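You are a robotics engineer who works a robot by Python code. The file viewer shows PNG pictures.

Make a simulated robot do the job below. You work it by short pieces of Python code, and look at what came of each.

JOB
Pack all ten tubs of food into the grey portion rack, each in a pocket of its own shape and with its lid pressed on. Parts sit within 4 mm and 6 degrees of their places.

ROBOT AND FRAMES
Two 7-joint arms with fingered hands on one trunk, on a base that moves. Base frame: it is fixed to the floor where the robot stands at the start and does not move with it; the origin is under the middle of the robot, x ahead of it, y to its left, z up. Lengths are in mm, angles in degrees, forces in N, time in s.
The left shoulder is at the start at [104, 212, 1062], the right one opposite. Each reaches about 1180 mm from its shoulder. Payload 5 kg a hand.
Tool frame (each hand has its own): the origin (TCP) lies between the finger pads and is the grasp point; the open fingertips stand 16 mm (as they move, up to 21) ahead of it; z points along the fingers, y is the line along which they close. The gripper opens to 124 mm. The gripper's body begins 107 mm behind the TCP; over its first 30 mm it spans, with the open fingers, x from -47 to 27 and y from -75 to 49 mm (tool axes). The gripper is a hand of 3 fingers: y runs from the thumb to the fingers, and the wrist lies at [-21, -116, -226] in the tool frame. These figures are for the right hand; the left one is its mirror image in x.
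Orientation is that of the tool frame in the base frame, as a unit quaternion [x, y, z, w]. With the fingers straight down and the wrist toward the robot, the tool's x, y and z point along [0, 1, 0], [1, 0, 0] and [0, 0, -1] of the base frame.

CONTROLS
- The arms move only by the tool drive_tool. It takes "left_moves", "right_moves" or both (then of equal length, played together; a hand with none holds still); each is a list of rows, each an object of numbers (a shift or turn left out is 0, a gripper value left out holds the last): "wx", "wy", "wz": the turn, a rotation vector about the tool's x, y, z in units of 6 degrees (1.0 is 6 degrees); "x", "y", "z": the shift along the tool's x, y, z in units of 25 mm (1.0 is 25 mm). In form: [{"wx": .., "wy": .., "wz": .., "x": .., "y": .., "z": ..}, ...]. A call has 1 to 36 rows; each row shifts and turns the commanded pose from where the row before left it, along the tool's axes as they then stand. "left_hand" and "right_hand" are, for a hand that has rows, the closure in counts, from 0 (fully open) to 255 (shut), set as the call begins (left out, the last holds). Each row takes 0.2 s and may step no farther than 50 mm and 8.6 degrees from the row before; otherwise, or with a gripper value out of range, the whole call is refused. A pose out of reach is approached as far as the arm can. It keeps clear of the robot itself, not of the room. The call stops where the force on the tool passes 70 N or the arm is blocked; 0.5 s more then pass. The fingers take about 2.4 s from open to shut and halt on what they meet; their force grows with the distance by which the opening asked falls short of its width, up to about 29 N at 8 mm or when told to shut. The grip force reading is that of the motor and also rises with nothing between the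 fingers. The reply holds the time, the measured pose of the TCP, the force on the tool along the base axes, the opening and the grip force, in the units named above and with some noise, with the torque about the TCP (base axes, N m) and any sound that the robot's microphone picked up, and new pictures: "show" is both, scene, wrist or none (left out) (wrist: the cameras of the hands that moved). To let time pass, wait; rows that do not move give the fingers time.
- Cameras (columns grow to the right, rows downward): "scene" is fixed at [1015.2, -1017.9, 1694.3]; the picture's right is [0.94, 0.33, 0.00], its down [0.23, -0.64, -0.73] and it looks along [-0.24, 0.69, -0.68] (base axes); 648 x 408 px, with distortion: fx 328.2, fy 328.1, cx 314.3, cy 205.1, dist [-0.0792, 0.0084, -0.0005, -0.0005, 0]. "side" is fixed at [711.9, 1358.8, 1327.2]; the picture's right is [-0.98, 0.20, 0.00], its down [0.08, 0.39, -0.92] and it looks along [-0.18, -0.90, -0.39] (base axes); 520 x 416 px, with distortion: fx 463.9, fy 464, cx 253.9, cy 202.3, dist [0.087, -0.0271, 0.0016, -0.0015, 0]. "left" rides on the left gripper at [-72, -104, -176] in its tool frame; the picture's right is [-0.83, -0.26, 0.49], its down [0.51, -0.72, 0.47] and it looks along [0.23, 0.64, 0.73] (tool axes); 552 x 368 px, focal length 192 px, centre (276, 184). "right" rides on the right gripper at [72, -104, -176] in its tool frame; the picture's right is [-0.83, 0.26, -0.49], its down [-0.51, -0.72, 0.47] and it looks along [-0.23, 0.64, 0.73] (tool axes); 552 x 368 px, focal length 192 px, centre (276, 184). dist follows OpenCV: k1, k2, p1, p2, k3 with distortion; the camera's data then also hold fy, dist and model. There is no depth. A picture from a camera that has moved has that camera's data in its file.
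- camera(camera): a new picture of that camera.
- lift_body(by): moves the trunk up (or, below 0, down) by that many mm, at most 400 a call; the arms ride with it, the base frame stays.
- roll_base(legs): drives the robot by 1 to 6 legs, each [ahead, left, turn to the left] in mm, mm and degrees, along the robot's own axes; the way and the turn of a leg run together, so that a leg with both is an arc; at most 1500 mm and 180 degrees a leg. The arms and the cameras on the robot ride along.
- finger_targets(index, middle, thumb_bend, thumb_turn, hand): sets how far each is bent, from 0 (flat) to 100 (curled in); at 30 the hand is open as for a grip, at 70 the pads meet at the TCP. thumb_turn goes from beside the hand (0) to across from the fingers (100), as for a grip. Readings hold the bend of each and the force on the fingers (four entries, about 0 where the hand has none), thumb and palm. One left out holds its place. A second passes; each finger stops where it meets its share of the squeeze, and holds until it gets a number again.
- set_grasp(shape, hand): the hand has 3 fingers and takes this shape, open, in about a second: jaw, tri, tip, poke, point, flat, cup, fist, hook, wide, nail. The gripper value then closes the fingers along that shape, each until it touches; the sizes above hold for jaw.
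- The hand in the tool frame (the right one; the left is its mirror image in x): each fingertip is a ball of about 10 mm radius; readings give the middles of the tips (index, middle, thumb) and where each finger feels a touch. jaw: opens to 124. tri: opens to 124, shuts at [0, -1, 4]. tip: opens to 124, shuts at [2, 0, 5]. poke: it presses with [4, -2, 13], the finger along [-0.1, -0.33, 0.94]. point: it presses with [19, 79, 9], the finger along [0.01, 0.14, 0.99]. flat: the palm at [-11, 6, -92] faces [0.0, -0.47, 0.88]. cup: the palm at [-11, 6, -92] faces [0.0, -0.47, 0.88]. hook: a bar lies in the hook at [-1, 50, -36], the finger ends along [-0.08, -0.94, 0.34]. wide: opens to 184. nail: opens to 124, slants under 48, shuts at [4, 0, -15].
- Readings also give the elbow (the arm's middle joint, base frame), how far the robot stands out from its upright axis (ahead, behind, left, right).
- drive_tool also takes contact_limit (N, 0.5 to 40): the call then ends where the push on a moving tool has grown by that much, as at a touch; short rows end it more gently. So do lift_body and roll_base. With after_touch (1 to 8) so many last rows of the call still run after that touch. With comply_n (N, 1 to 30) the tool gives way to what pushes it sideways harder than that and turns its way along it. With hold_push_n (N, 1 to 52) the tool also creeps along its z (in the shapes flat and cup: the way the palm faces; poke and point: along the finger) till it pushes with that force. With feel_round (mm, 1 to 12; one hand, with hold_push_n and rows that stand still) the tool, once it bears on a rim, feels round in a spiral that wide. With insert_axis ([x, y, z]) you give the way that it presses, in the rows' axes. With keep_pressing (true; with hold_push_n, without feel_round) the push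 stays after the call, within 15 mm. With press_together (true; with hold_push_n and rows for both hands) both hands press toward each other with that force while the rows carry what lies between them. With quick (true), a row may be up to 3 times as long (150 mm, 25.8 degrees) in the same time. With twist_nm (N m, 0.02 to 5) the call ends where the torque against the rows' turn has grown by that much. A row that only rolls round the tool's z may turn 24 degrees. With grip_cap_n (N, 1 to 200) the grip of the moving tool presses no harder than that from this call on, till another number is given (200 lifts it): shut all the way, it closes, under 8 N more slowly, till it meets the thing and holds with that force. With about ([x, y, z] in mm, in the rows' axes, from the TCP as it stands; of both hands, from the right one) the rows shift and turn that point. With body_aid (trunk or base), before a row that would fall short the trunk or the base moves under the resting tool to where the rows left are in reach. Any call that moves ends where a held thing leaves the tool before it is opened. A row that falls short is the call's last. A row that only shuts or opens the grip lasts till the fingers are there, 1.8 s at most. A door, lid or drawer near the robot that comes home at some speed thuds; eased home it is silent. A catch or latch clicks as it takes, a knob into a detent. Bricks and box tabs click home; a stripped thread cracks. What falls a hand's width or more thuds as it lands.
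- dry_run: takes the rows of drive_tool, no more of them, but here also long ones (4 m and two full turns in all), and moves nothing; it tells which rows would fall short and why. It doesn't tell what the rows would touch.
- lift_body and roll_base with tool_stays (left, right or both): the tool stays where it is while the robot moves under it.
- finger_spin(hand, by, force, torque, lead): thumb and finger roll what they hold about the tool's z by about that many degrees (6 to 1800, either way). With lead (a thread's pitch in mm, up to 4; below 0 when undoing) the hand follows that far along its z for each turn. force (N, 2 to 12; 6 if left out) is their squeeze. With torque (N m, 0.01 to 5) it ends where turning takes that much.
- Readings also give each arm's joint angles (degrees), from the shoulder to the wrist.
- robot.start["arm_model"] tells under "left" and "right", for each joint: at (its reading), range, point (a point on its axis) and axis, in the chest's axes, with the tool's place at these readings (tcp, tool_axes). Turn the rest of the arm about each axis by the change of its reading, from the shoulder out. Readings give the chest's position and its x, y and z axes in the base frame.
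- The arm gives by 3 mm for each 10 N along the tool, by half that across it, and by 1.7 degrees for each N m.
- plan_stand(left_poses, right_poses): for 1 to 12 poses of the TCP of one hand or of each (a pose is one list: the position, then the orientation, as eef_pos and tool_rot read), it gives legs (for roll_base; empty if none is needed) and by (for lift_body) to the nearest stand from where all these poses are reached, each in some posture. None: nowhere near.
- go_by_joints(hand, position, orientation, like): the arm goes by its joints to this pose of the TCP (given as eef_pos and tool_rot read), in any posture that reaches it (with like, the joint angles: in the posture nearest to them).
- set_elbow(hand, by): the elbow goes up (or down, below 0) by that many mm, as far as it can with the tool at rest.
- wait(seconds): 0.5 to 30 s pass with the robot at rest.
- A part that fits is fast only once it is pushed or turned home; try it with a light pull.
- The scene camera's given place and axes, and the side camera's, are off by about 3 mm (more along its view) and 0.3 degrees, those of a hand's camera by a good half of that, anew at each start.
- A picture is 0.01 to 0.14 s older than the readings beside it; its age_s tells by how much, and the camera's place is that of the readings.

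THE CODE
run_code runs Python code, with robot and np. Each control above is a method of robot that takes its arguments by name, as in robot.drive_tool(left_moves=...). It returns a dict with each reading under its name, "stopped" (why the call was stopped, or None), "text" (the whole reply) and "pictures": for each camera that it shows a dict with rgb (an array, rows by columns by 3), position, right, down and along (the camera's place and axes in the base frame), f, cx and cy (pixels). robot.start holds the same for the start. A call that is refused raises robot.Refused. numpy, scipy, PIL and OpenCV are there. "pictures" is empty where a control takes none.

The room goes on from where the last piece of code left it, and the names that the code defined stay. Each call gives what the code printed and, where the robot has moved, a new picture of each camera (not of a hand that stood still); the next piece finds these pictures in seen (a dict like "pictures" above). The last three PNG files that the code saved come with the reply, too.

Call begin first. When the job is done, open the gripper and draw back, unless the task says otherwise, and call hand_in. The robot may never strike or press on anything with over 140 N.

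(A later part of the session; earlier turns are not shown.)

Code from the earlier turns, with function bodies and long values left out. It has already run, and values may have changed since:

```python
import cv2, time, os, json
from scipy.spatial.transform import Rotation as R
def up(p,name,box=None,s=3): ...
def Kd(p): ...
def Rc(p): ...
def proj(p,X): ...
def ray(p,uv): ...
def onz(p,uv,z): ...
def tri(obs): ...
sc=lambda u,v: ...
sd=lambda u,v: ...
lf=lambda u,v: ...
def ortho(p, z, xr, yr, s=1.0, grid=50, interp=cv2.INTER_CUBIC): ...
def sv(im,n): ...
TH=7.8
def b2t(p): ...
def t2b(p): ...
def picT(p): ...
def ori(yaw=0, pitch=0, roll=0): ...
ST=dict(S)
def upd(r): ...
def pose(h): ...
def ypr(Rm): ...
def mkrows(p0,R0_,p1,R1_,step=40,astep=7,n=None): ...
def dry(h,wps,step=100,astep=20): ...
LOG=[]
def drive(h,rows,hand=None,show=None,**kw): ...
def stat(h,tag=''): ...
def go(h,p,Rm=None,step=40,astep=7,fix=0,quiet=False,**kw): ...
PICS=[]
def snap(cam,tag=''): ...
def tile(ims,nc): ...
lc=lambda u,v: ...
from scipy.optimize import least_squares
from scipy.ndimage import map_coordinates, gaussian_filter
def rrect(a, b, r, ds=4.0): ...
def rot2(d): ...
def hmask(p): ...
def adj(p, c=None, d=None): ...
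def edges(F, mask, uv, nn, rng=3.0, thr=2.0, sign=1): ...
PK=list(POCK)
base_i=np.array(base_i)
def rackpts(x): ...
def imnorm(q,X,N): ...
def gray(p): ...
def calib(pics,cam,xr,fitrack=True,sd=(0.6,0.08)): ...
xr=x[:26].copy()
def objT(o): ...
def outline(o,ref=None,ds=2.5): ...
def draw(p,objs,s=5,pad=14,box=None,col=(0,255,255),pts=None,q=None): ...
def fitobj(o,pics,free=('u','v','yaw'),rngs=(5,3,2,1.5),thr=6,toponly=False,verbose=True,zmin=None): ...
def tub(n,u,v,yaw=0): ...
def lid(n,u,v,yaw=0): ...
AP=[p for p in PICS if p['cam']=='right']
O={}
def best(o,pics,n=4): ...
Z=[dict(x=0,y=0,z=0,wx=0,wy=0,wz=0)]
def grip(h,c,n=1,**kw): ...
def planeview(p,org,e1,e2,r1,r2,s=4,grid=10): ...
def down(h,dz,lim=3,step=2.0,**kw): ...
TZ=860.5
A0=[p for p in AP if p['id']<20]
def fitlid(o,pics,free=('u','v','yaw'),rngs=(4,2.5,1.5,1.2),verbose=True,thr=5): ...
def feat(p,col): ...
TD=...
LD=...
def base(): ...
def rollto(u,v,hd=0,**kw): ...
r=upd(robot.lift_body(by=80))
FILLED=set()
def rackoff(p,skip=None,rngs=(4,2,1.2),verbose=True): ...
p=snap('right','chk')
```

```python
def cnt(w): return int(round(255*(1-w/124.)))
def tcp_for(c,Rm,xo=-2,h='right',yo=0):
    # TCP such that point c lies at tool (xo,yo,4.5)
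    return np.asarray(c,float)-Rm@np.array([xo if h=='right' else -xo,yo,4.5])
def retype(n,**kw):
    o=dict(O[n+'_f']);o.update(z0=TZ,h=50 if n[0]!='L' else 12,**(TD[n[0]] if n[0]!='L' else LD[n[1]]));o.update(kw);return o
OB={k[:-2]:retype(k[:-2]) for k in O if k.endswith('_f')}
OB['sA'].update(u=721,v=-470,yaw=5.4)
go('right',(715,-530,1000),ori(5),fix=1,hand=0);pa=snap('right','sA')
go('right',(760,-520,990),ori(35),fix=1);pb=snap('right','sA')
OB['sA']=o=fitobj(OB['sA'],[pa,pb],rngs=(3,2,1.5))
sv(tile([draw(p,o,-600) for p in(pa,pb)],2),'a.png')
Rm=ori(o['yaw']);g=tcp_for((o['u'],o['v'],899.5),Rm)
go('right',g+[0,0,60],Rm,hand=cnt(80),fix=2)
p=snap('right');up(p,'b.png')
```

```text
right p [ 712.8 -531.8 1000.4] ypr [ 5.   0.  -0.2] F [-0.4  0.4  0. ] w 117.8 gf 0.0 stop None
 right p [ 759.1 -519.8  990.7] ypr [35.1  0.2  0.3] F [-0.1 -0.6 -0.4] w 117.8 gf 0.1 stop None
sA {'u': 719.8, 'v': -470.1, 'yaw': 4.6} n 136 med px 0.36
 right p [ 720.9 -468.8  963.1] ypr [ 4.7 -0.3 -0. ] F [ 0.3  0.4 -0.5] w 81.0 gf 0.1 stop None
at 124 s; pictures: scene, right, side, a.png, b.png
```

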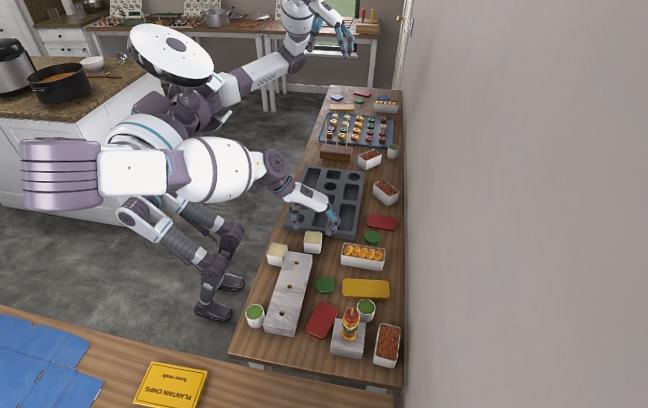

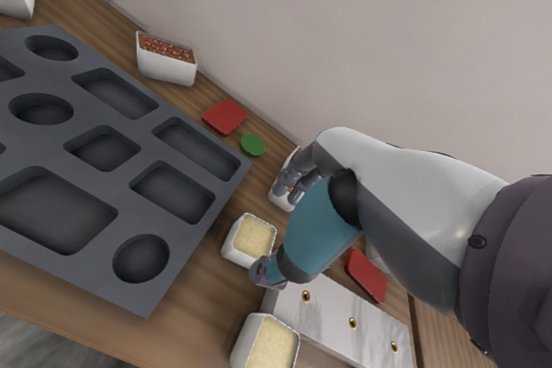

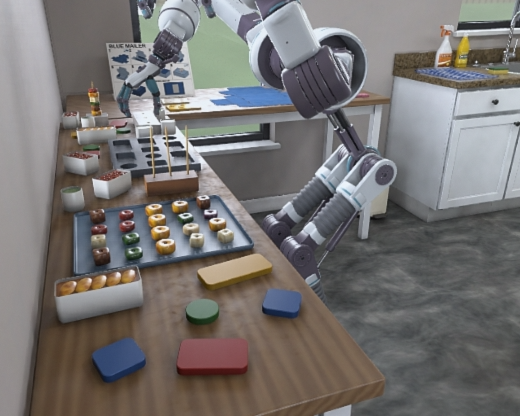

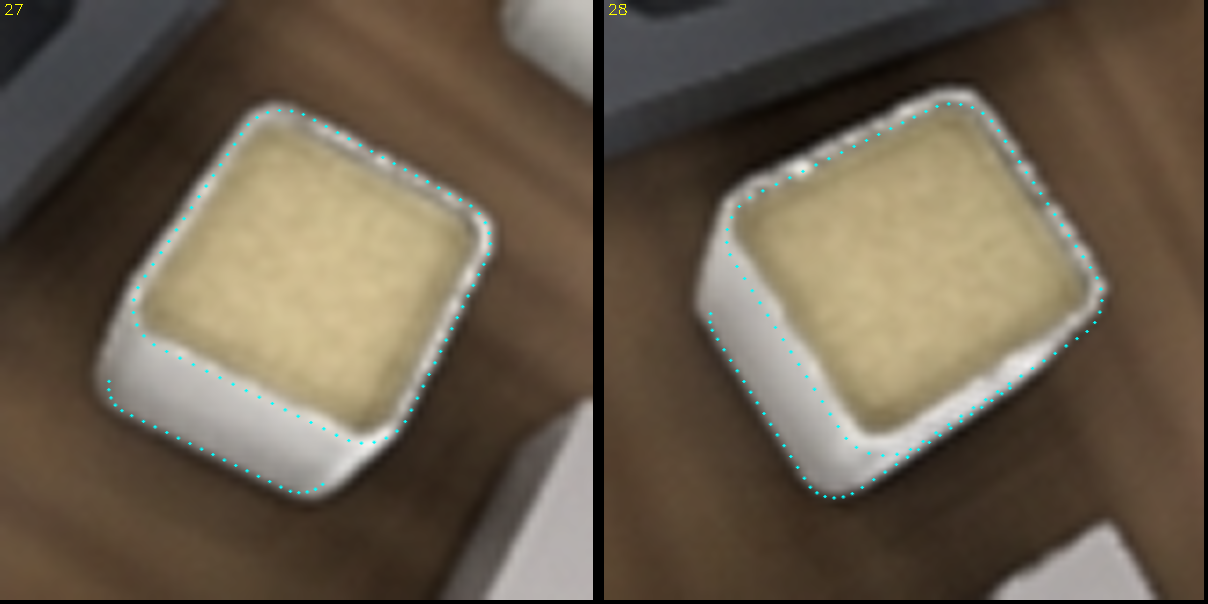

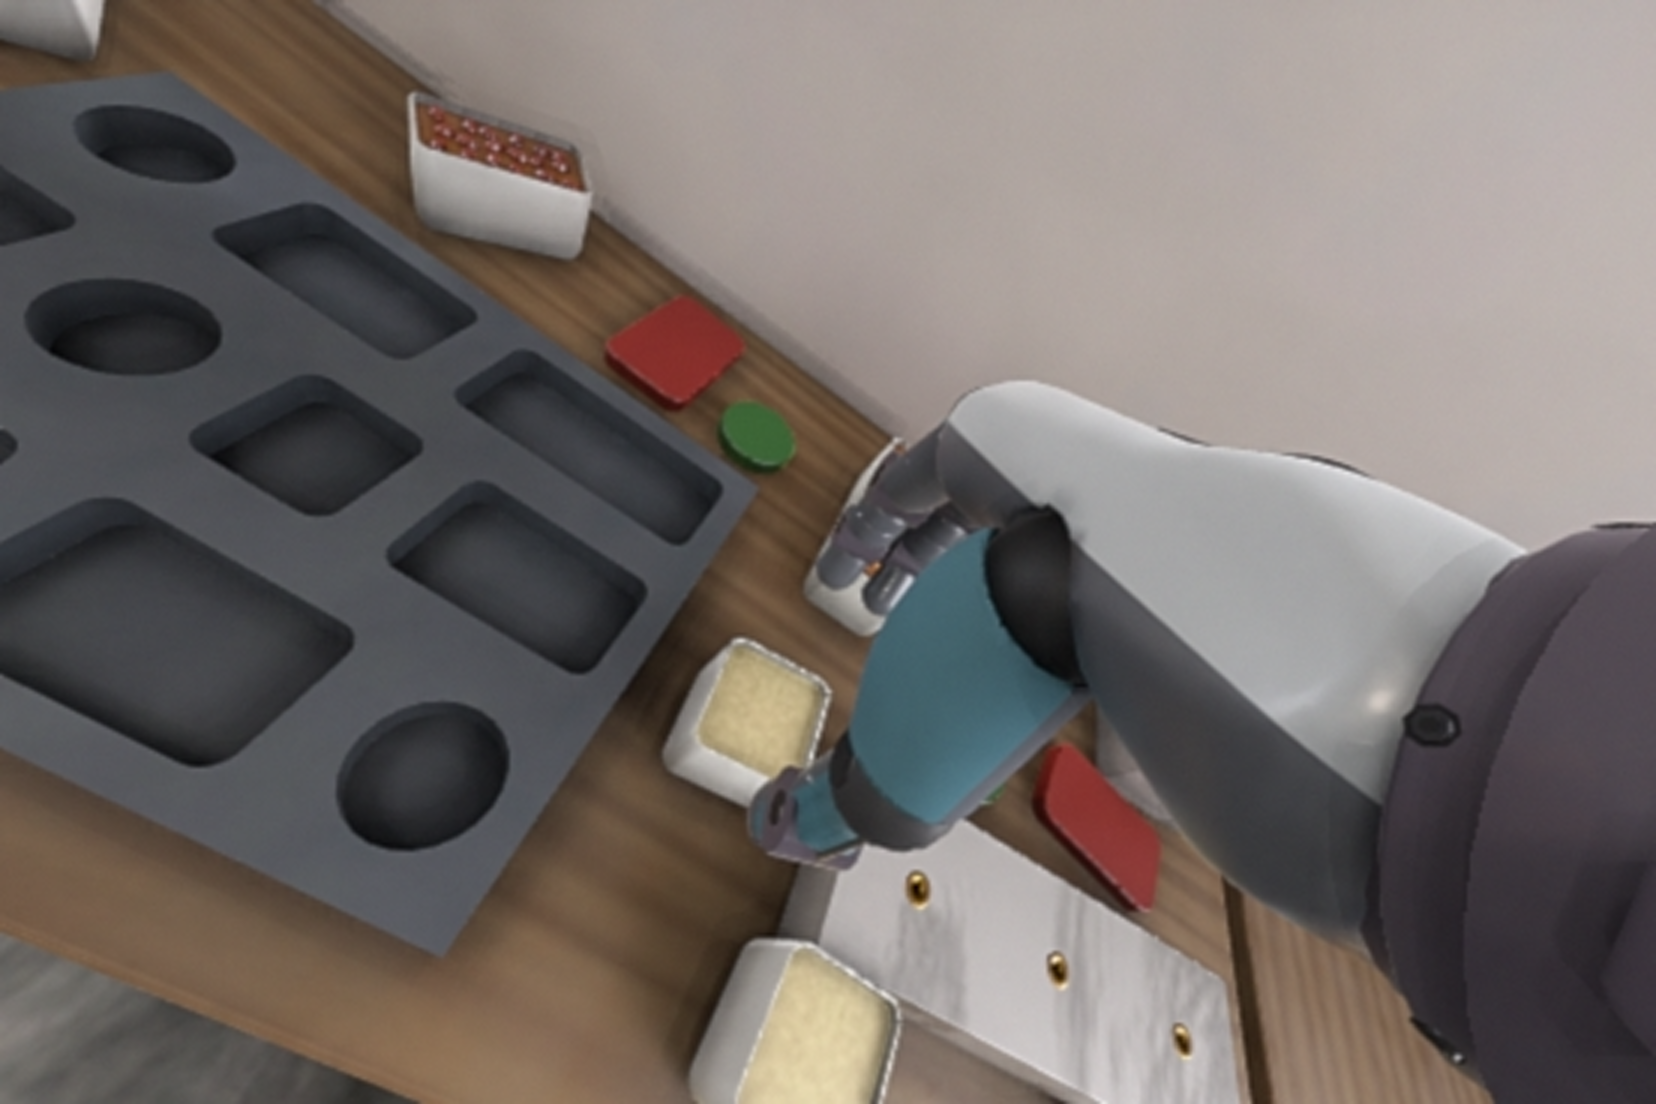

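```python
o2=fitobj(OB['sA'],[pa,pb],free=('u','v','yaw','h','a','b','taper','r'),rngs=(3,2,1.5))
def vgo(h,p,Rm=None,lim=4,step=4.0,**kw):
    p0,R0_=pose(h);Rm=R0_ if Rm is None else Rm
    n=min(36,max(1,int(np.ceil(np.linalg.norm(np.asarray(p)-p0)/step))))
    return drive(h,mkrows(p0,R0_,p,Rm,n=n),contact_limit=lim,**kw)
def settle(h,p,Rm,tol=0.6,n=4,verbose=False):
    for i in range(n):
        p0,R0_=pose(h);e=np.linalg.norm(p0-p);a=np.degrees(R.from_matrix(R0_.T@Rm).magnitude())
        if verbose: print('  err',np.round(p0-p,1),round(a,2))
        if e<tol and a<0.35: break
        r=drive(h,mkrows(p0,R0_,p,Rm)+Z,contact_limit=6)
        if r['stopped']: print('settle stopped',r['stopped']);break
def fing(h): print('  tips',ST[h+'_fingertips'],'ff',ST[h+'_finger forces'],'touch',ST.get(h+'_touch'))
g[2]+=1
r=vgo('right',g,Rm);stat('right');settle('right',g,Rm,verbose=True);stat('right')
r=grip('right',255,1,grip_cap_n=15);r=drive('right',Z*3);stat('right');fing('right')
p=snap('right');up(p,'a.png',(200,130,380,310),6)
r=go('right',pose('right')[0]+[0,0,60],Rm,step=15);r=drive('right',Z*4);stat('right');fing('right')
p=snap('right');up(p,'b.png',(200,130,380,310),6)
```

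```text
sA {'u': 719.1, 'v': -469.2, 'yaw': 4.6, 'h': 56.4, 'a': 51.3, 'b': 54.4, 'taper': 1.3, 'r': 8.8} n 164 med px 0.11
 right p [ 720.2 -468.5  925.7] ypr [ 4.7 -0.6 -0.2] F [-0.2 -0.5  1.5] w 81.0 gf 0.0 stop stopped in row 12 (right hand): the force on the tool changed by as much as was asked; the commanded pose now lies on the row's line, as far along as the tool got
  err [ 0.6 -0.4 20.7] 0.67
settle stopped stopped in row 1 (right hand): the force on the tool changed by as much as was asked; the commanded pose now lies on the row's line, as far along as the tool got
 right p [ 720.6 -468.3  925.6] ypr [ 4.6 -0.4 -0.3] F [-0.6  0.4  0.2] w 81.3 gf 0.0 stop stopped in row 1 (right hand): the force on the tool changed by as much as was asked; the commanded pose now lies on the row's line, as far along as the tool got
 right p [ 720.4 -468.4  925.2] ypr [ 4.5 -0.2 -0.4] F [-0.6  0.4 -0.9] w 0.3 gf 14.8 stop None
  tips [[7.6, 6.4, 4.8], [-15.6, 3.6, 2.7], [-0.7, -5.6, 2.7]] ff [0.0, 0.0, 0.1, 0.0, 0.0, 0.0] touch [None, [-10.0, 49.3, 15.6], None]
 right p [ 720.  -468.4  984.8] ypr [4.7 0.2 0.3] F [0.9 0.3 1.4] w 0.3 gf 15.6 stop None
 right p [ 720.4 -468.5  984.5] ypr [4.7 0.3 0.2] F [-0.3 -0.1 -0.3] w 0.3 gf 15.3 stop None
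  tips [[7.6, 6.4, 4.8], [-15.6, 3.6, 2.7], [-0.7, -5.6, 2.7]] ff [0.1, 0.0, 0.0, 0.0, 0.1, 0.0] touch [None, [-10.0, 49.3, 15.6], None]
at 134 s; pictures: scene, right, side, a.png, b.png
```

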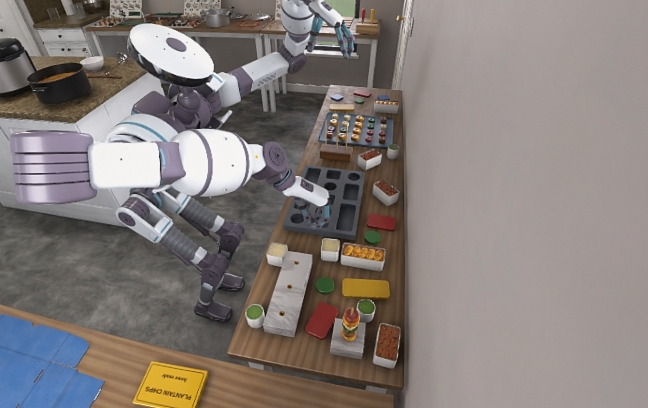

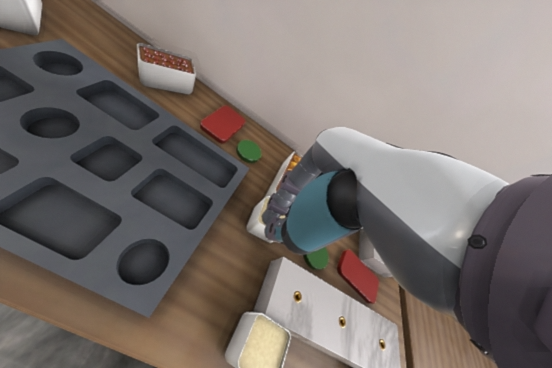

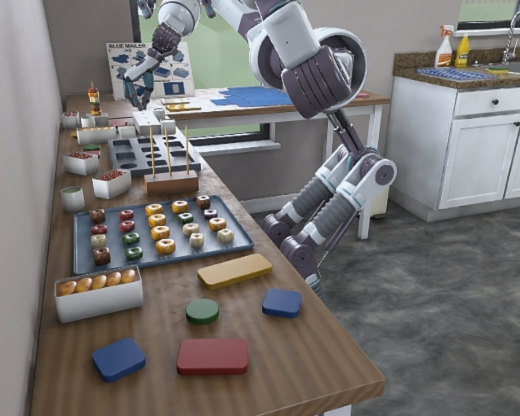

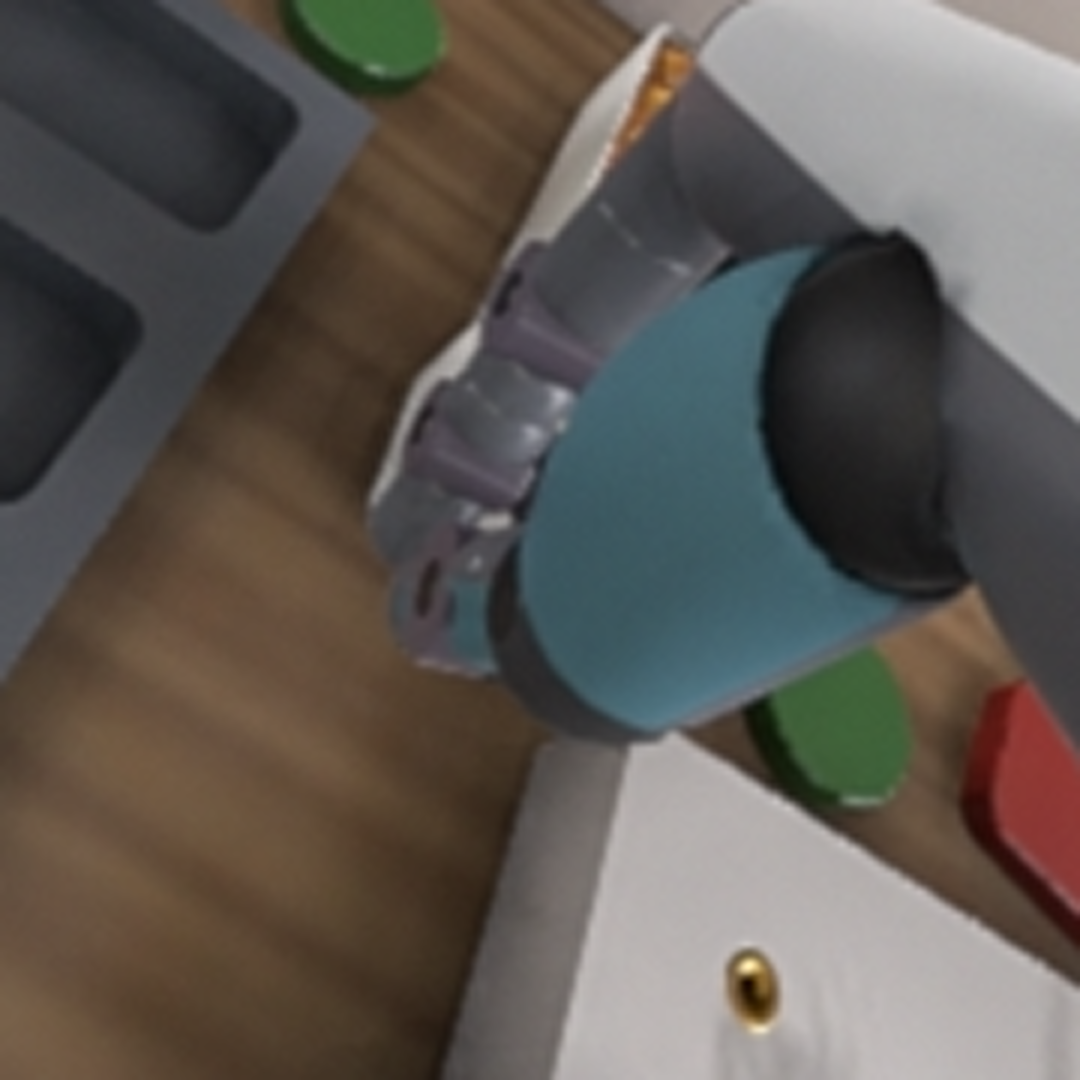

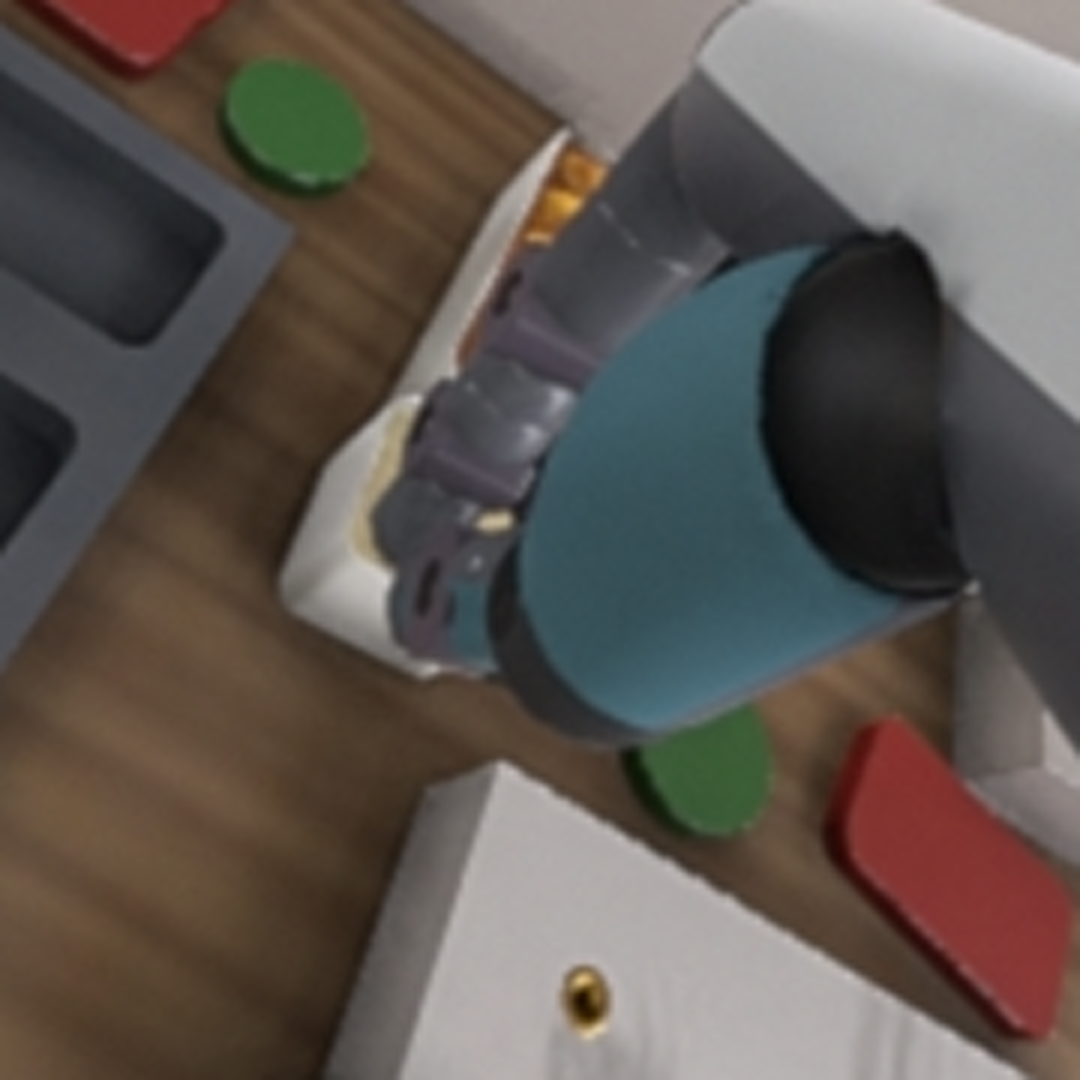

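```python
for t in LOG[-8:]:
    print([l for l in t.split('\n') if l.startswith(('clock','right_eef','right_contact','right_grip','right_touch','right_finger f','stopped','sound','heard')) or not l.startswith(('left','right','trunk','robot','stands','chest'))]);print()
sv(tile([draw(PICS[i],OB['sA'],4,box=(200,150,340,300)) for i in (29,30,31)],3),'a.png')
ps2=snap('scene');up(np.hstack([PICS[3]['rgb'][200:300,270:400],ps2['rgb'][200:300,270:400]]),'b.png',None,6)
```

```text
['clock: 123.2', 'right_eef_pos: [775.1, -366.2, 964.4]', 'right_contact_force: [-0.4, -0.2, 0.2]', 'right_grip_width: 81.0', 'right_grip_force: 0.1', 'right_finger forces: [0.0, 0.0, 0.0, 0.0, 0.1, 0.0]']

['clock: 123.8', 'right_eef_pos: [777.8, -366.6, 963.1]', 'right_contact_force: [0.2, 0.4, -0.5]', 'right_grip_width: 81.0', 'right_grip_force: 0.1', 'right_finger forces: [0.0, 0.0, 0.0, 0.0, 0.0, 0.1]']

['clock: 126.7', 'right_eef_pos: [777.1, -366.4, 925.7]', 'right_contact_force: [-0.1, -0.5, 1.5]', 'right_grip_width: 81.0', 'right_grip_force: 0.0', 'right_finger forces: [0.0, 1.0, 0.1, 0.1, 0.1, 0.0]', 'right_touch: [-, [-10.1, 48.6, 16.0], -]', "stopped in row 12 (right hand): the force on the tool changed by as much as was asked; the commanded pose now lies on the row's line, as far along as the tool got"]

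['clock: 127.7', 'right_eef_pos: [777.5, -366.2, 925.6]', 'right_contact_force: [-0.6, 0.3, 0.2]', 'right_grip_width: 81.3', 'right_grip_force: 0.0', 'right_finger forces: [0.1, 0.8, 0.0, 0.0, 0.1, 0.0]', 'right_touch: [-, [-10.0, 49.3, 15.6], -]', "stopped in row 1 (right hand): the force on the tool changed by as much as was asked; the commanded pose now lies on the row's line, as far along as the tool got"]

['clock: 131.2', 'right_eef_pos: [777.3, -366.3, 925.2]', 'right_contact_force: [-0.4, 0.7, 0.5]', 'right_grip_width: 0.3', 'right_grip_force: 14.8', 'right_finger forces: [0.1, 0.1, 0.2, 0.0, 0.0, 0.0]']

['clock: 131.9', 'right_eef_pos: [777.3, -366.3, 925.2]', 'right_contact_force: [-0.6, 0.3, -0.9]', 'right_grip_width: 0.3', 'right_grip_force: 14.8', 'right_finger forces: [0.0, 0.0, 0.1, 0.0, 0.0, 0.0]']

['clock: 133.2', 'right_eef_pos: [776.9, -366.4, 984.8]', 'right_contact_force: [0.9, 0.4, 1.4]', 'right_grip_width: 0.3', 'right_grip_force: 15.6', 'right_finger forces: [0.0, 0.1, 0.1, 0.1, 0.0, 0.0]']

['clock: 134.0', 'right_eef_pos: [777.3, -366.4, 984.5]', 'right_contact_force: [-0.3, -0.1, -0.3]', 'right_grip_width: 0.3', 'right_grip_force: 15.3', 'right_finger forces: [0.1, 0.0, 0.0, 0.0, 0.1, 0.0]']
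at 134 s; pictures: a.png, b.png
```

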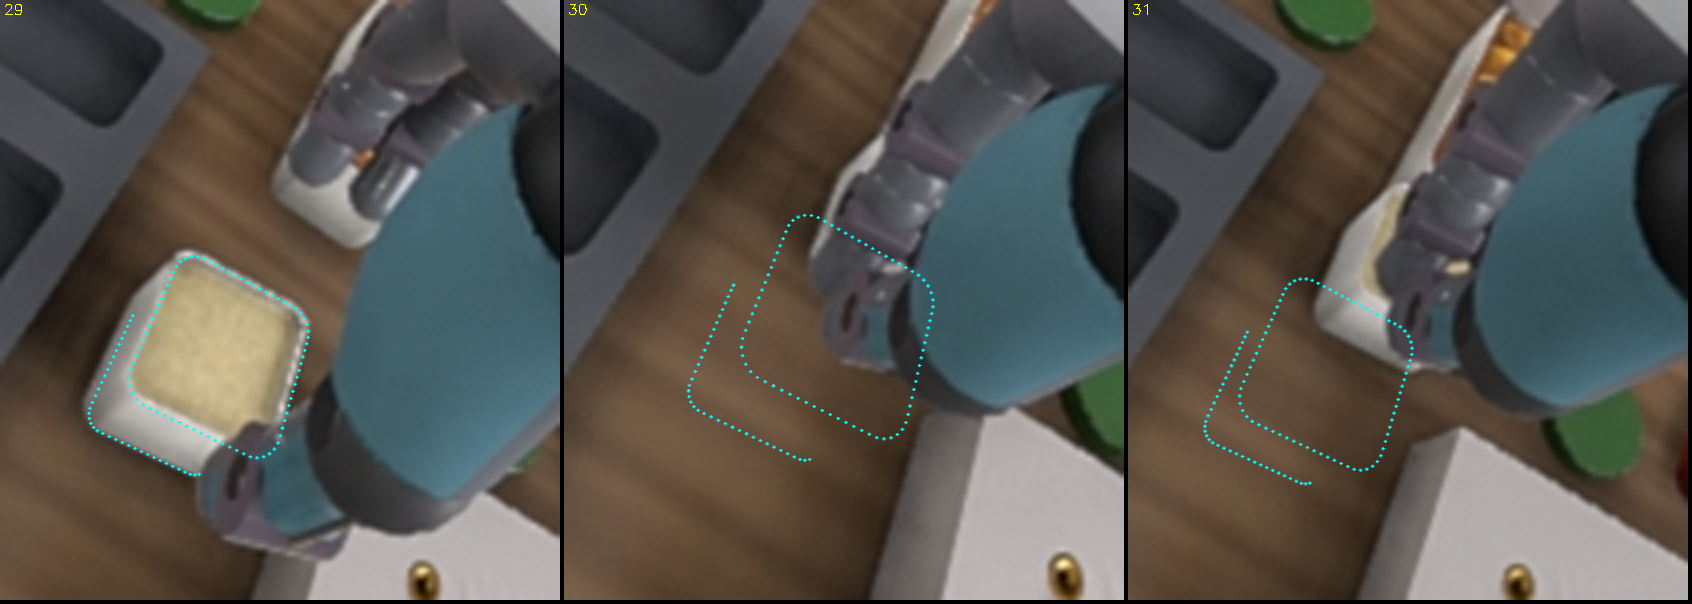

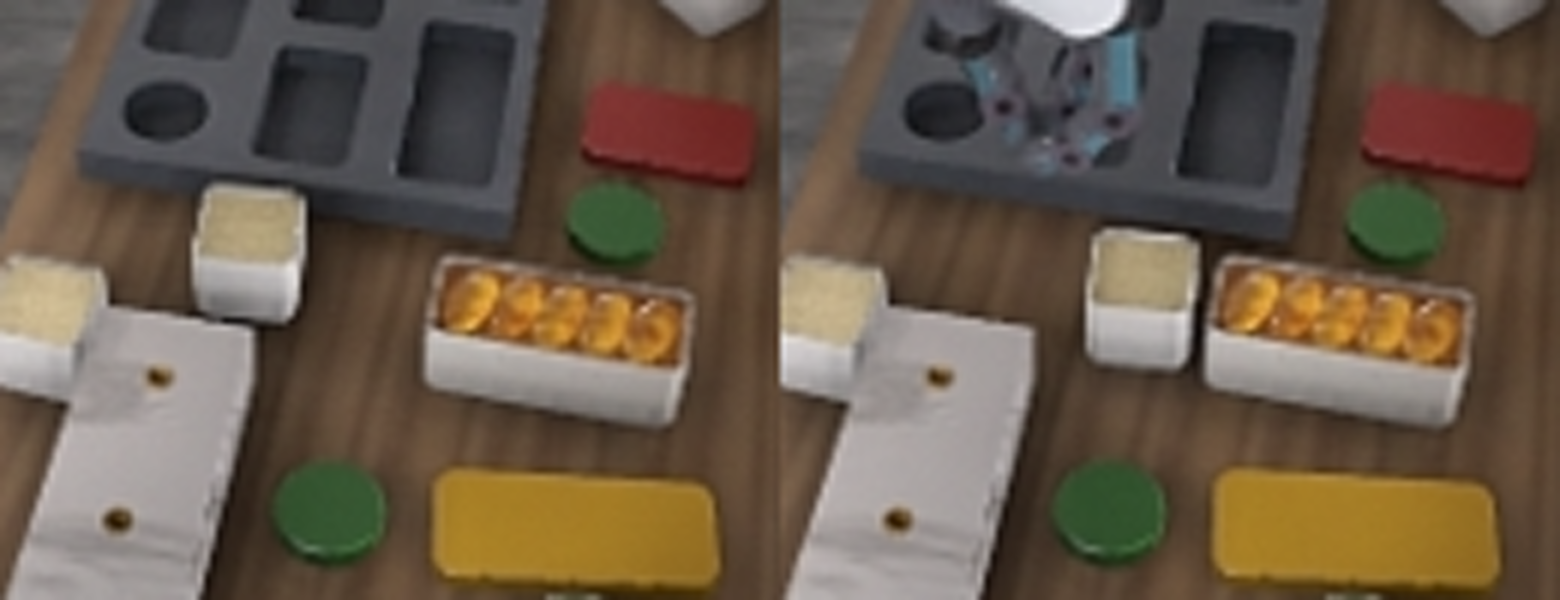

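```python
def upd(r):
    if 'clock' in r:
        for k in ('left_touch','right_touch'): ST.pop(k,None)
    for k,v in r.items():
        if k!='pictures': ST[k]=v
    for l in r.get('text','').split('\n'):
        if any(w in l.lower() for w in('sound','heard','click','thud','crack','microph','slip','left the')): print('  >>',l)
    return r
class Halt(Exception): pass
def must(r,what=''):
    if r['stopped']: raise Halt(what+': '+str(r['stopped']))
    return r
grip('right',0,1)
must(go('right',(770,-560,1010),ori(10),fix=1));pa=snap('right','sA')
must(go('right',(800,-540,1010),ori(60),fix=1));pb=snap('right','sA')
o=dict(OB['sA'],u=782,v=-490,h=53,taper=1.3,a=53,b=53)
o=fitobj(o,[pa,pb],rngs=(8,5,3,2,1.5));OB['sA']=o
o2=fitobj(o,[pa,pb]+[],free=('u','v','yaw','h','a','b','taper','r'),rngs=(2,1.5))
rackoff(pa);rackoff(pb)
sv(tile([draw(p,[o,OB['lA']],-800) for p in(pa,pb)],2),'a.png')
```

```text
right p [ 771.2 -557.6 1008.7] ypr [ 9.9 -0.  -0.3] F [ 0.   0.3 -1. ] w 118.1 gf 0.0 stop None
 right p [ 800.4 -538.8 1010.2] ypr [59.7  0.5  0.1] F [0.7 0.5 0.1] w 118.1 gf 0.0 stop None
sA {'u': 779.7, 'v': -489.0, 'yaw': 4.7} n 144 med px 0.19
sA {'u': 780.9, 'v': -487.8, 'yaw': 4.5, 'h': 47.4, 'a': 56.2, 'b': 56.4, 'taper': 1.6, 'r': 9.0} n 162 med px 0.09
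rack offset seen [-0.23  1.62  0.45 -0.09] n 436
rack offset seen [-0.05  1.16  0.26  0.  ] n 838
at 147 s; pictures: scene, right, side, a.png
```

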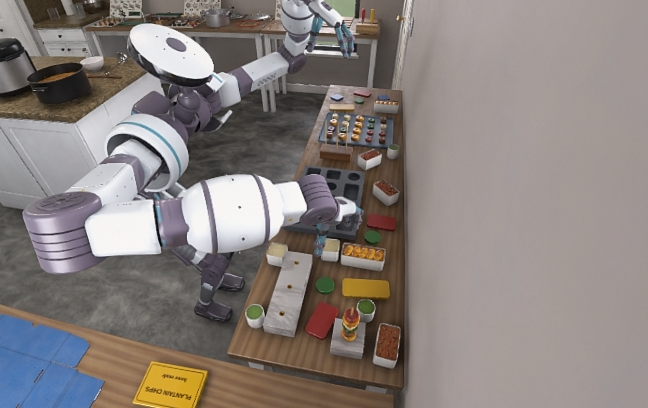

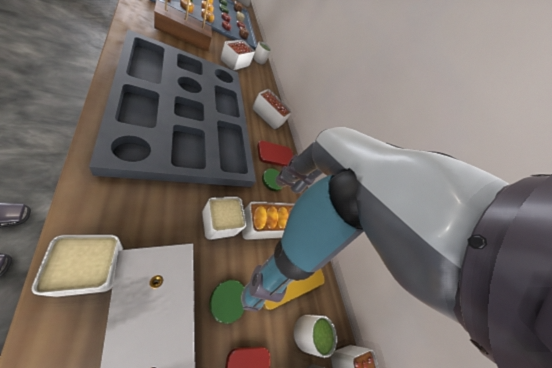

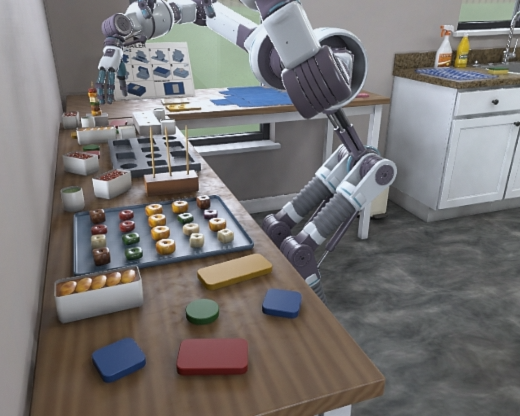

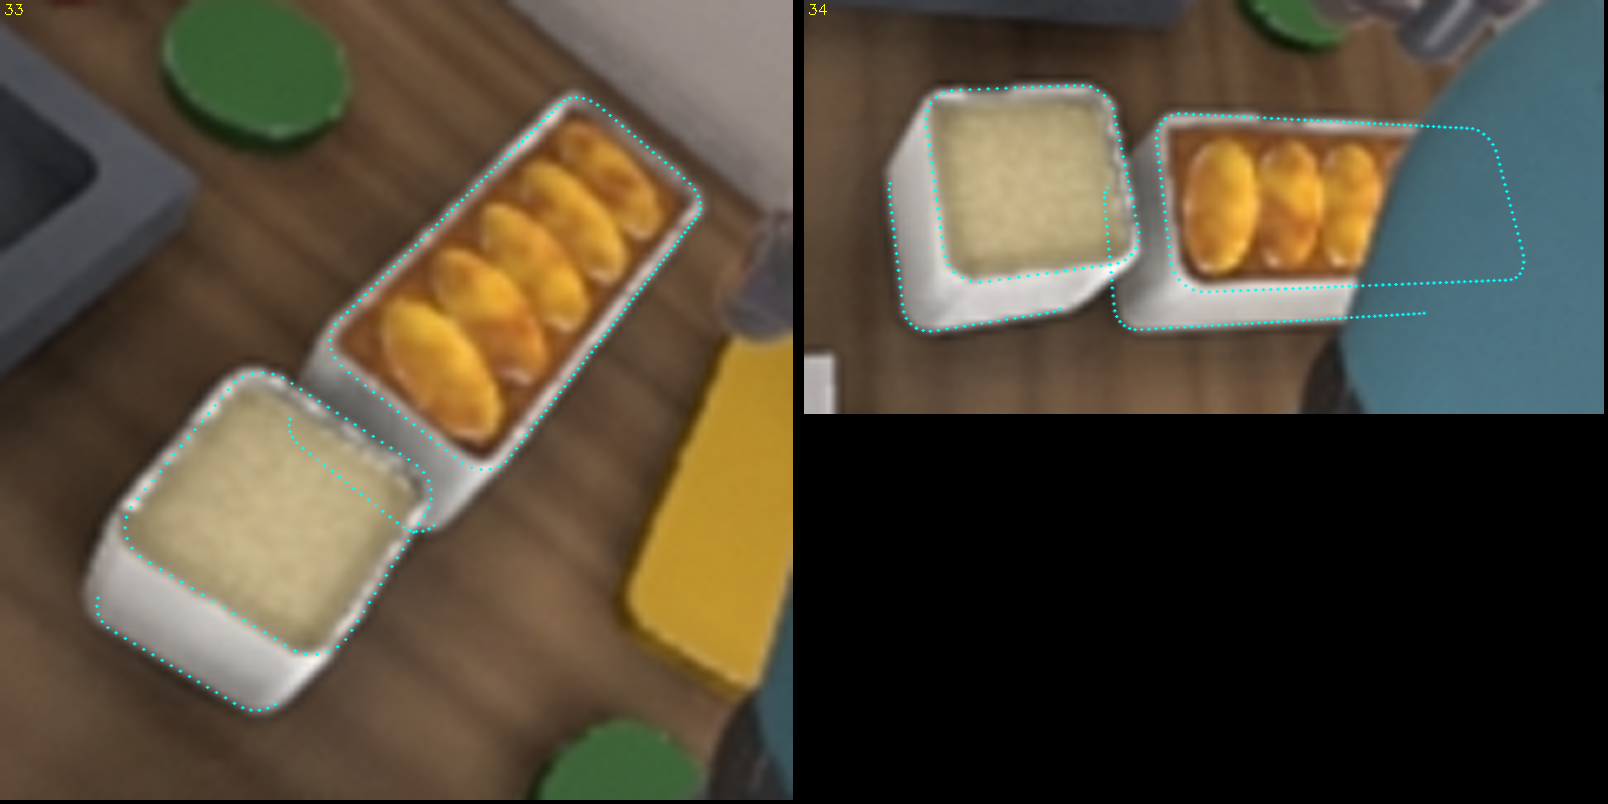

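```python
for k in TD: TD[k].update(taper=1.6)
TD['s'].update(a=54,b=54);TD['m'].update(a=54,b=92);TD['l'].update(a=54,b=130)
for k in OB:
    if k[0]!='L': OB[k].update(h=51.5,**TD[k[0]])
HS=np.zeros((368,552),np.uint8)
cv2.fillPoly(HS,[(np.array([(1656,505),(1520,530),(1350,445),(1170,415),(1030,368),(945,400),(935,520),(885,590),(845,700),(825,770),(900,850),(950,825),(1085,710),(1190,870),(1350,960),(1440,1104),(1656,1104)])/3).astype(np.int32)],1)
def mkmask(p):
    h=p['cam'];m=(HS if h=='right' else HS[:,::-1]).copy();t,Rm=p['tool'];q=adj(p);tips=np.array(p['tips'])
    chains=[]
    x,y,z=tips[2];chains.append([((x,y,z),12),((x,y-7,-21),15),((x,-55+(y+45)*.25,-65),19)])
    for x,y,z in tips[:2]: chains.append([((x,y,z),12),((x,y+12,-12),14),((x,56+(y-39)*.4,-44),15),((x,38,-100),16)])
    for ch in chains:
        for (a,ra),(b,rb) in zip(ch[:-1],ch[1:]):
            for s in np.linspace(0,1,8):
                X=t+Rm@(np.array(a)*(1-s)+np.array(b)*s);r=ra*(1-s)+rb*s;uv=proj(q,X)[0]
                cv2.circle(m,(int(round(uv[0])),int(round(uv[1]))),int(round(r*q['f']/((X-q['position'])@q['along'])*1.05)),1,-1)
    return cv2.dilate(m,np.ones((3,3),np.uint8))
def snap(cam,tag=''):
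    r=upd(robot.camera(camera=cam)); p=picT(r['pictures'][cam]); p['cam']=cam;p['tag']=tag;p['id']=len(PICS)
    if cam in('left','right'): p['tool']=pose(cam);p['tips']=ST[cam+'_fingertips'];p['mask']=mkmask(p)
    PICS.append(p); return p
def showmask(p,box=(200,130,380,310),s=4):
    im=p['rgb'].copy();im[hmask(p)>0]=im[hmask(p)>0]*0.6+np.array([100,0,0]);return cv2.resize(im[box[1]:box[3],box[0]:box[2]],None,fx=s,fy=s,interpolation=cv2.INTER_CUBIC)
def reach(h,wps):
    t=dry(h,wps)['text']
    if not t.startswith('every'): raise Halt(t)
o=OB['sA'];Rm=ori(o['yaw']+90);g=tcp_for((o['u'],o['v'],900.5),Rm)
reach('right',[(g+[0,0,70],Rm),(g,Rm)])
must(go('right',g+[0,0,70],Rm,hand=cnt(82)));settle('right',g+[0,0,70],Rm)
p1=snap('right');o1=fitobj(o,[p1]);assert np.hypot(o1['u']-o['u'],o1['v']-o['v'])<4
must(vgo('right',g,Rm),'descent');settle('right',g,Rm,verbose=True);stat('right');print(ST['right_joint angles'])
p2=snap('right');o1=fitobj(o,[p2],rngs=(3,2,1.5))
sv(tile([draw(p1,o,5,box=(200,150,340,300)),draw(p2,o,5,box=(200,150,340,300)),showmask(p1),showmask(p2)],2),'a.png')
```

```text
right p [ 778.8 -488.9  975.2] ypr [95.1 -0.3 -0.6] F [-0.2  0.3  0.2] w 82.5 gf 0.0 stop None
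sA {'u': 781.0, 'v': -488.7, 'yaw': 4.7} n 69 med px 0.16
  err [-0.4 -0.5  1.3] 0.26
  err [-0.5 -0.3 -1.5] 0.33
  err [1.  0.7 1.4] 0.36
  err [-2.  -0.3 -1. ] 0.36
 right p [ 779.3 -487.4  904. ] ypr [95.1 -0.2  0.6] F [ 0.3 -0.5  0.4] w 83.5 gf 0.0 stop None
[-29.5, 123.3, 52.5, 102.5, 138.5, -56.5, -71.8]
sA {'u': 780.0, 'v': -485.8, 'yaw': 5.1} n 32 med px 0.09
at 160 s; pictures: scene, right, side, a.png
```

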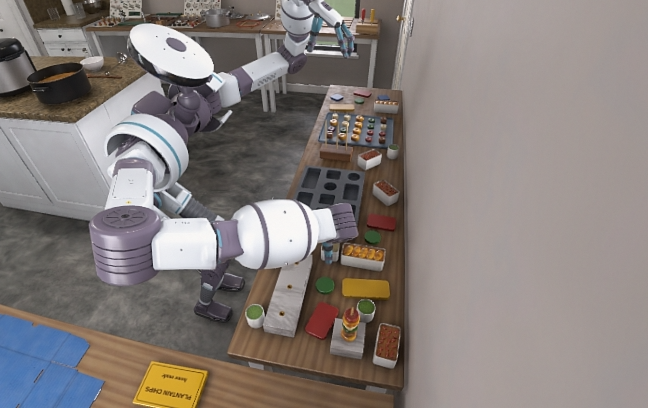

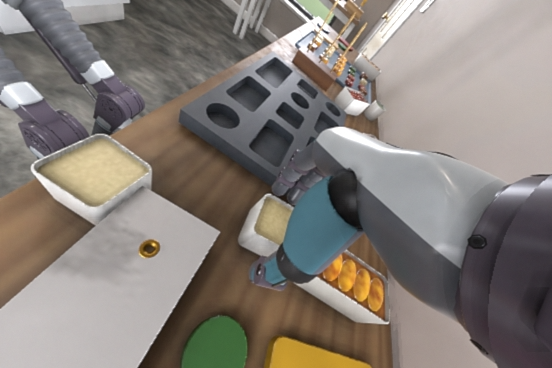

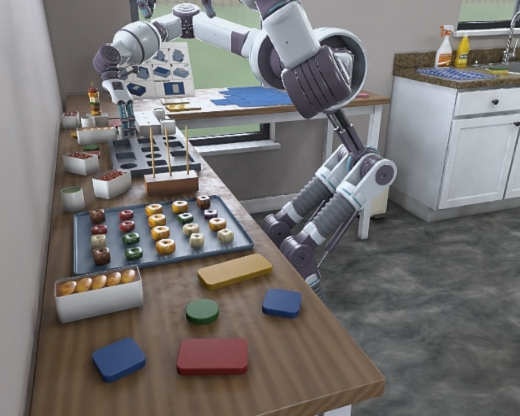

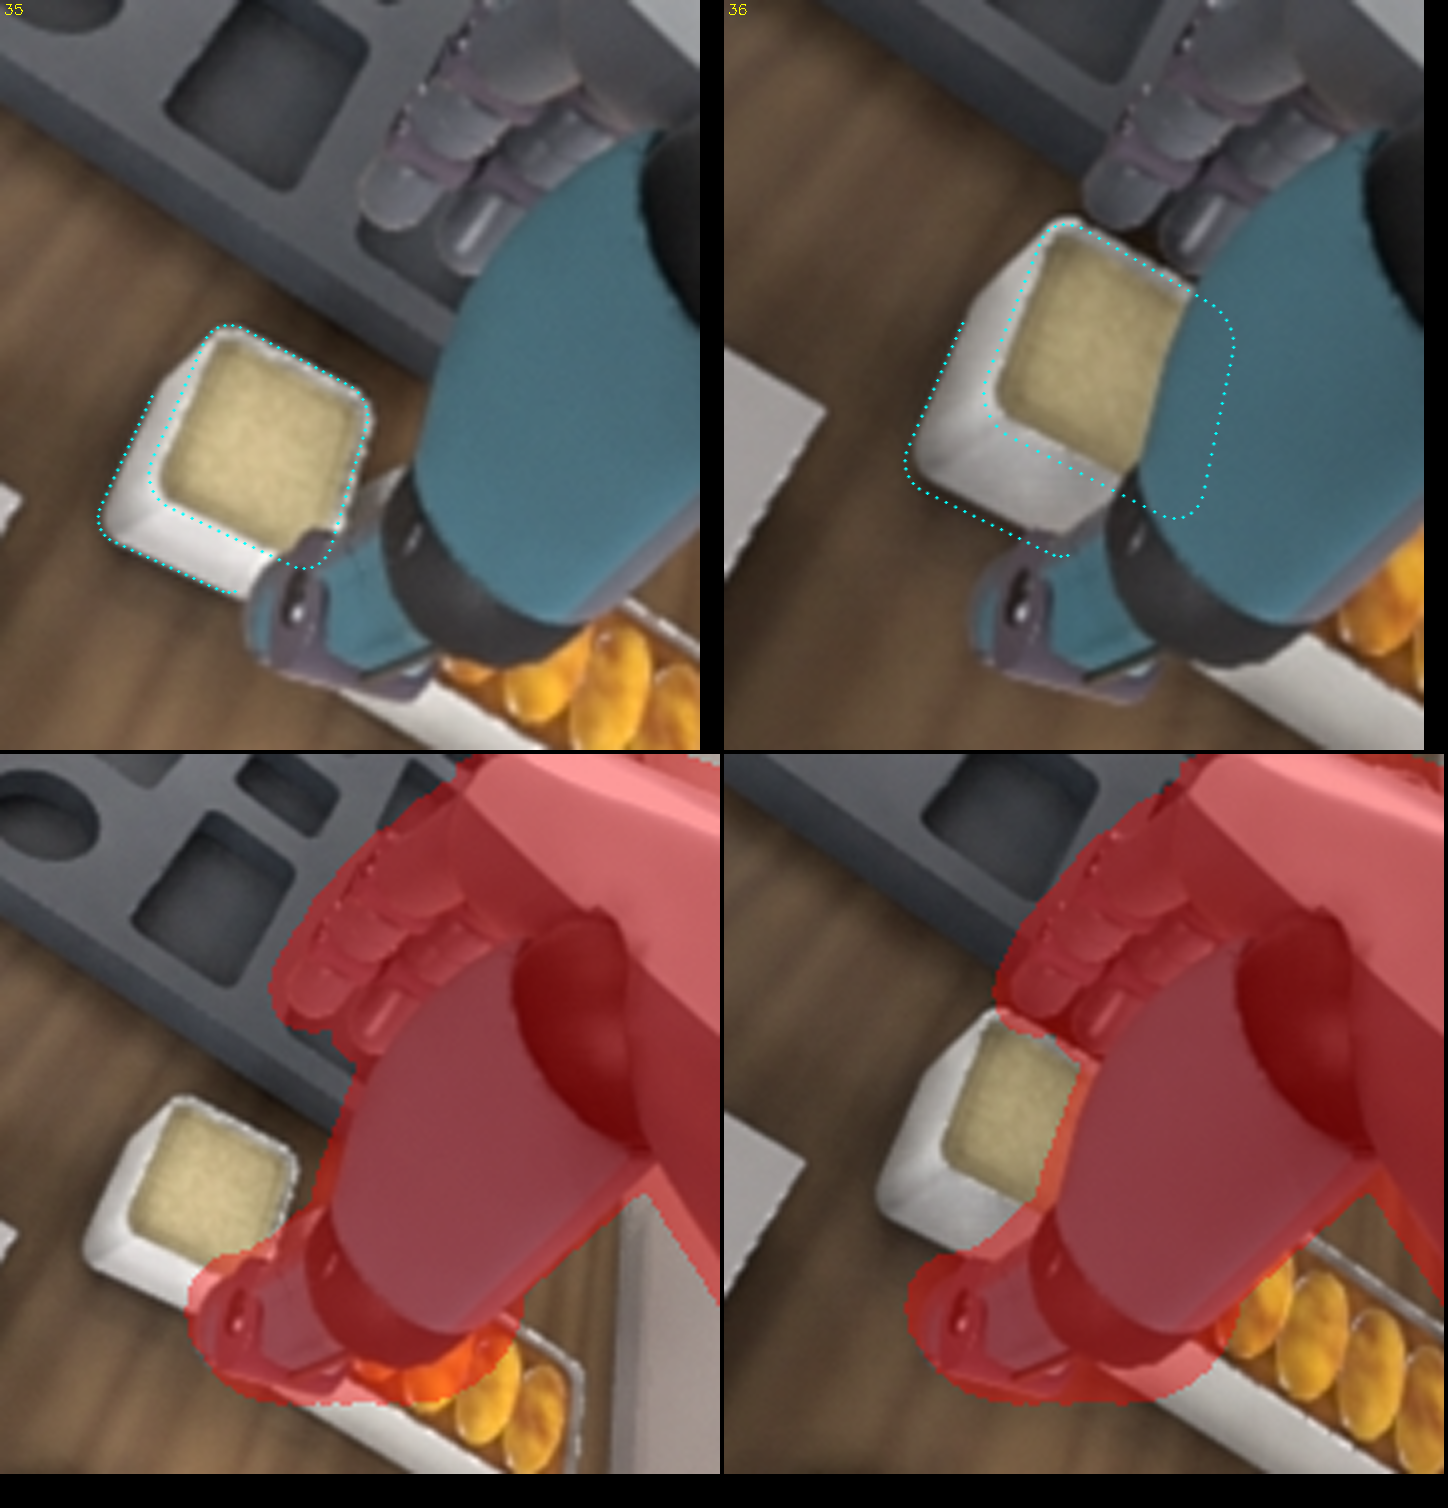

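```python
fitobj(o,PICS[33:37],free=('u','v','yaw','h','a','b','taper','r'),rngs=(3,2,1.5))
fitobj(dict(o,taper=0),PICS[33:37],free=('u','v','yaw','h','a','b','z0','r'),rngs=(3,2,1.5))
for i in range(5):
    p=snap('right');print(pose('right')[0],ypr(pose('right')[1]),p['position'])
o1=fitobj(o,[p],rngs=(3,2,1.5));assert np.hypot(o1['u']-o['u'],o1['v']-o['v'])<6
r=grip('right',255,1,grip_cap_n=15);r=drive('right',Z*3);stat('right');fing('right')
assert 48<ST['right_grip_width']<58
p3=snap('right')
must(go('right',pose('right')[0]+[0,0,60],Rm,step=12));r=drive('right',Z*5);stat('right');fing('right')
p4=snap('right');sv(tile([draw(p3,o,5,box=(200,150,340,300)),draw(p4,dict(o,z0=TZ+60),5,box=(200,150,340,300))],2),'a.png')
```

```text
sA {'u': 781.0, 'v': -487.7, 'yaw': 4.5, 'h': 47.4, 'a': 56.2, 'b': 56.4, 'taper': 1.7, 'r': 9.0} n 251 med px 0.14
sA {'u': 781.2, 'v': -487.6, 'yaw': 4.5, 'h': 42.7, 'a': 55.6, 'b': 56.0, 'z0': 865.5, 'r': 9.1} n 254 med px 0.17
[ 779.27 -487.37  904.  ] [95.06 -0.18  0.56] [ 716.92 -599.14 1082.4 ]
[ 779.27 -487.37  904.  ] [95.06 -0.18  0.56] [ 716.92 -599.14 1082.4 ]
[ 779.27 -487.37  904.  ] [95.06 -0.18  0.56] [ 716.92 -599.14 1082.4 ]
[ 779.27 -487.37  904.  ] [95.06 -0.18  0.56] [ 716.92 -599.14 1082.4 ]
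[ 779.27 -487.37  904.  ] [95.06 -0.18  0.56] [ 716.92 -599.14 1082.4 ]
sA {'u': 780.0, 'v': -485.8, 'yaw': 5.1} n 32 med px 0.09
 right p [ 779.3 -487.3  903.9] ypr [95.1 -0.2  0.6] F [ 0.2  0.2 -0.2] w 46.7 gf 15.2 stop None
  tips [[8.1, 29.3, 4.6], [-16.1, 30.4, 5.0], [-0.1, -38.9, 4.2]] ff [9.7, 5.5, 0.0, 0.0, 15.0, 0.0] touch [[8.6, 23.0, 5.2], [-15.9, 22.9, 4.3], [0.5, -31.1, 4.1]]
Traceback (most recent call last):
  File "code26", line 8, in <module>
    assert 48<ST['right_grip_width']<58
           ^^^^^^^^^^^^^^^^^^^^^^^^^^^^
AssertionError
at 163 s; pictures: scene, right, side
```

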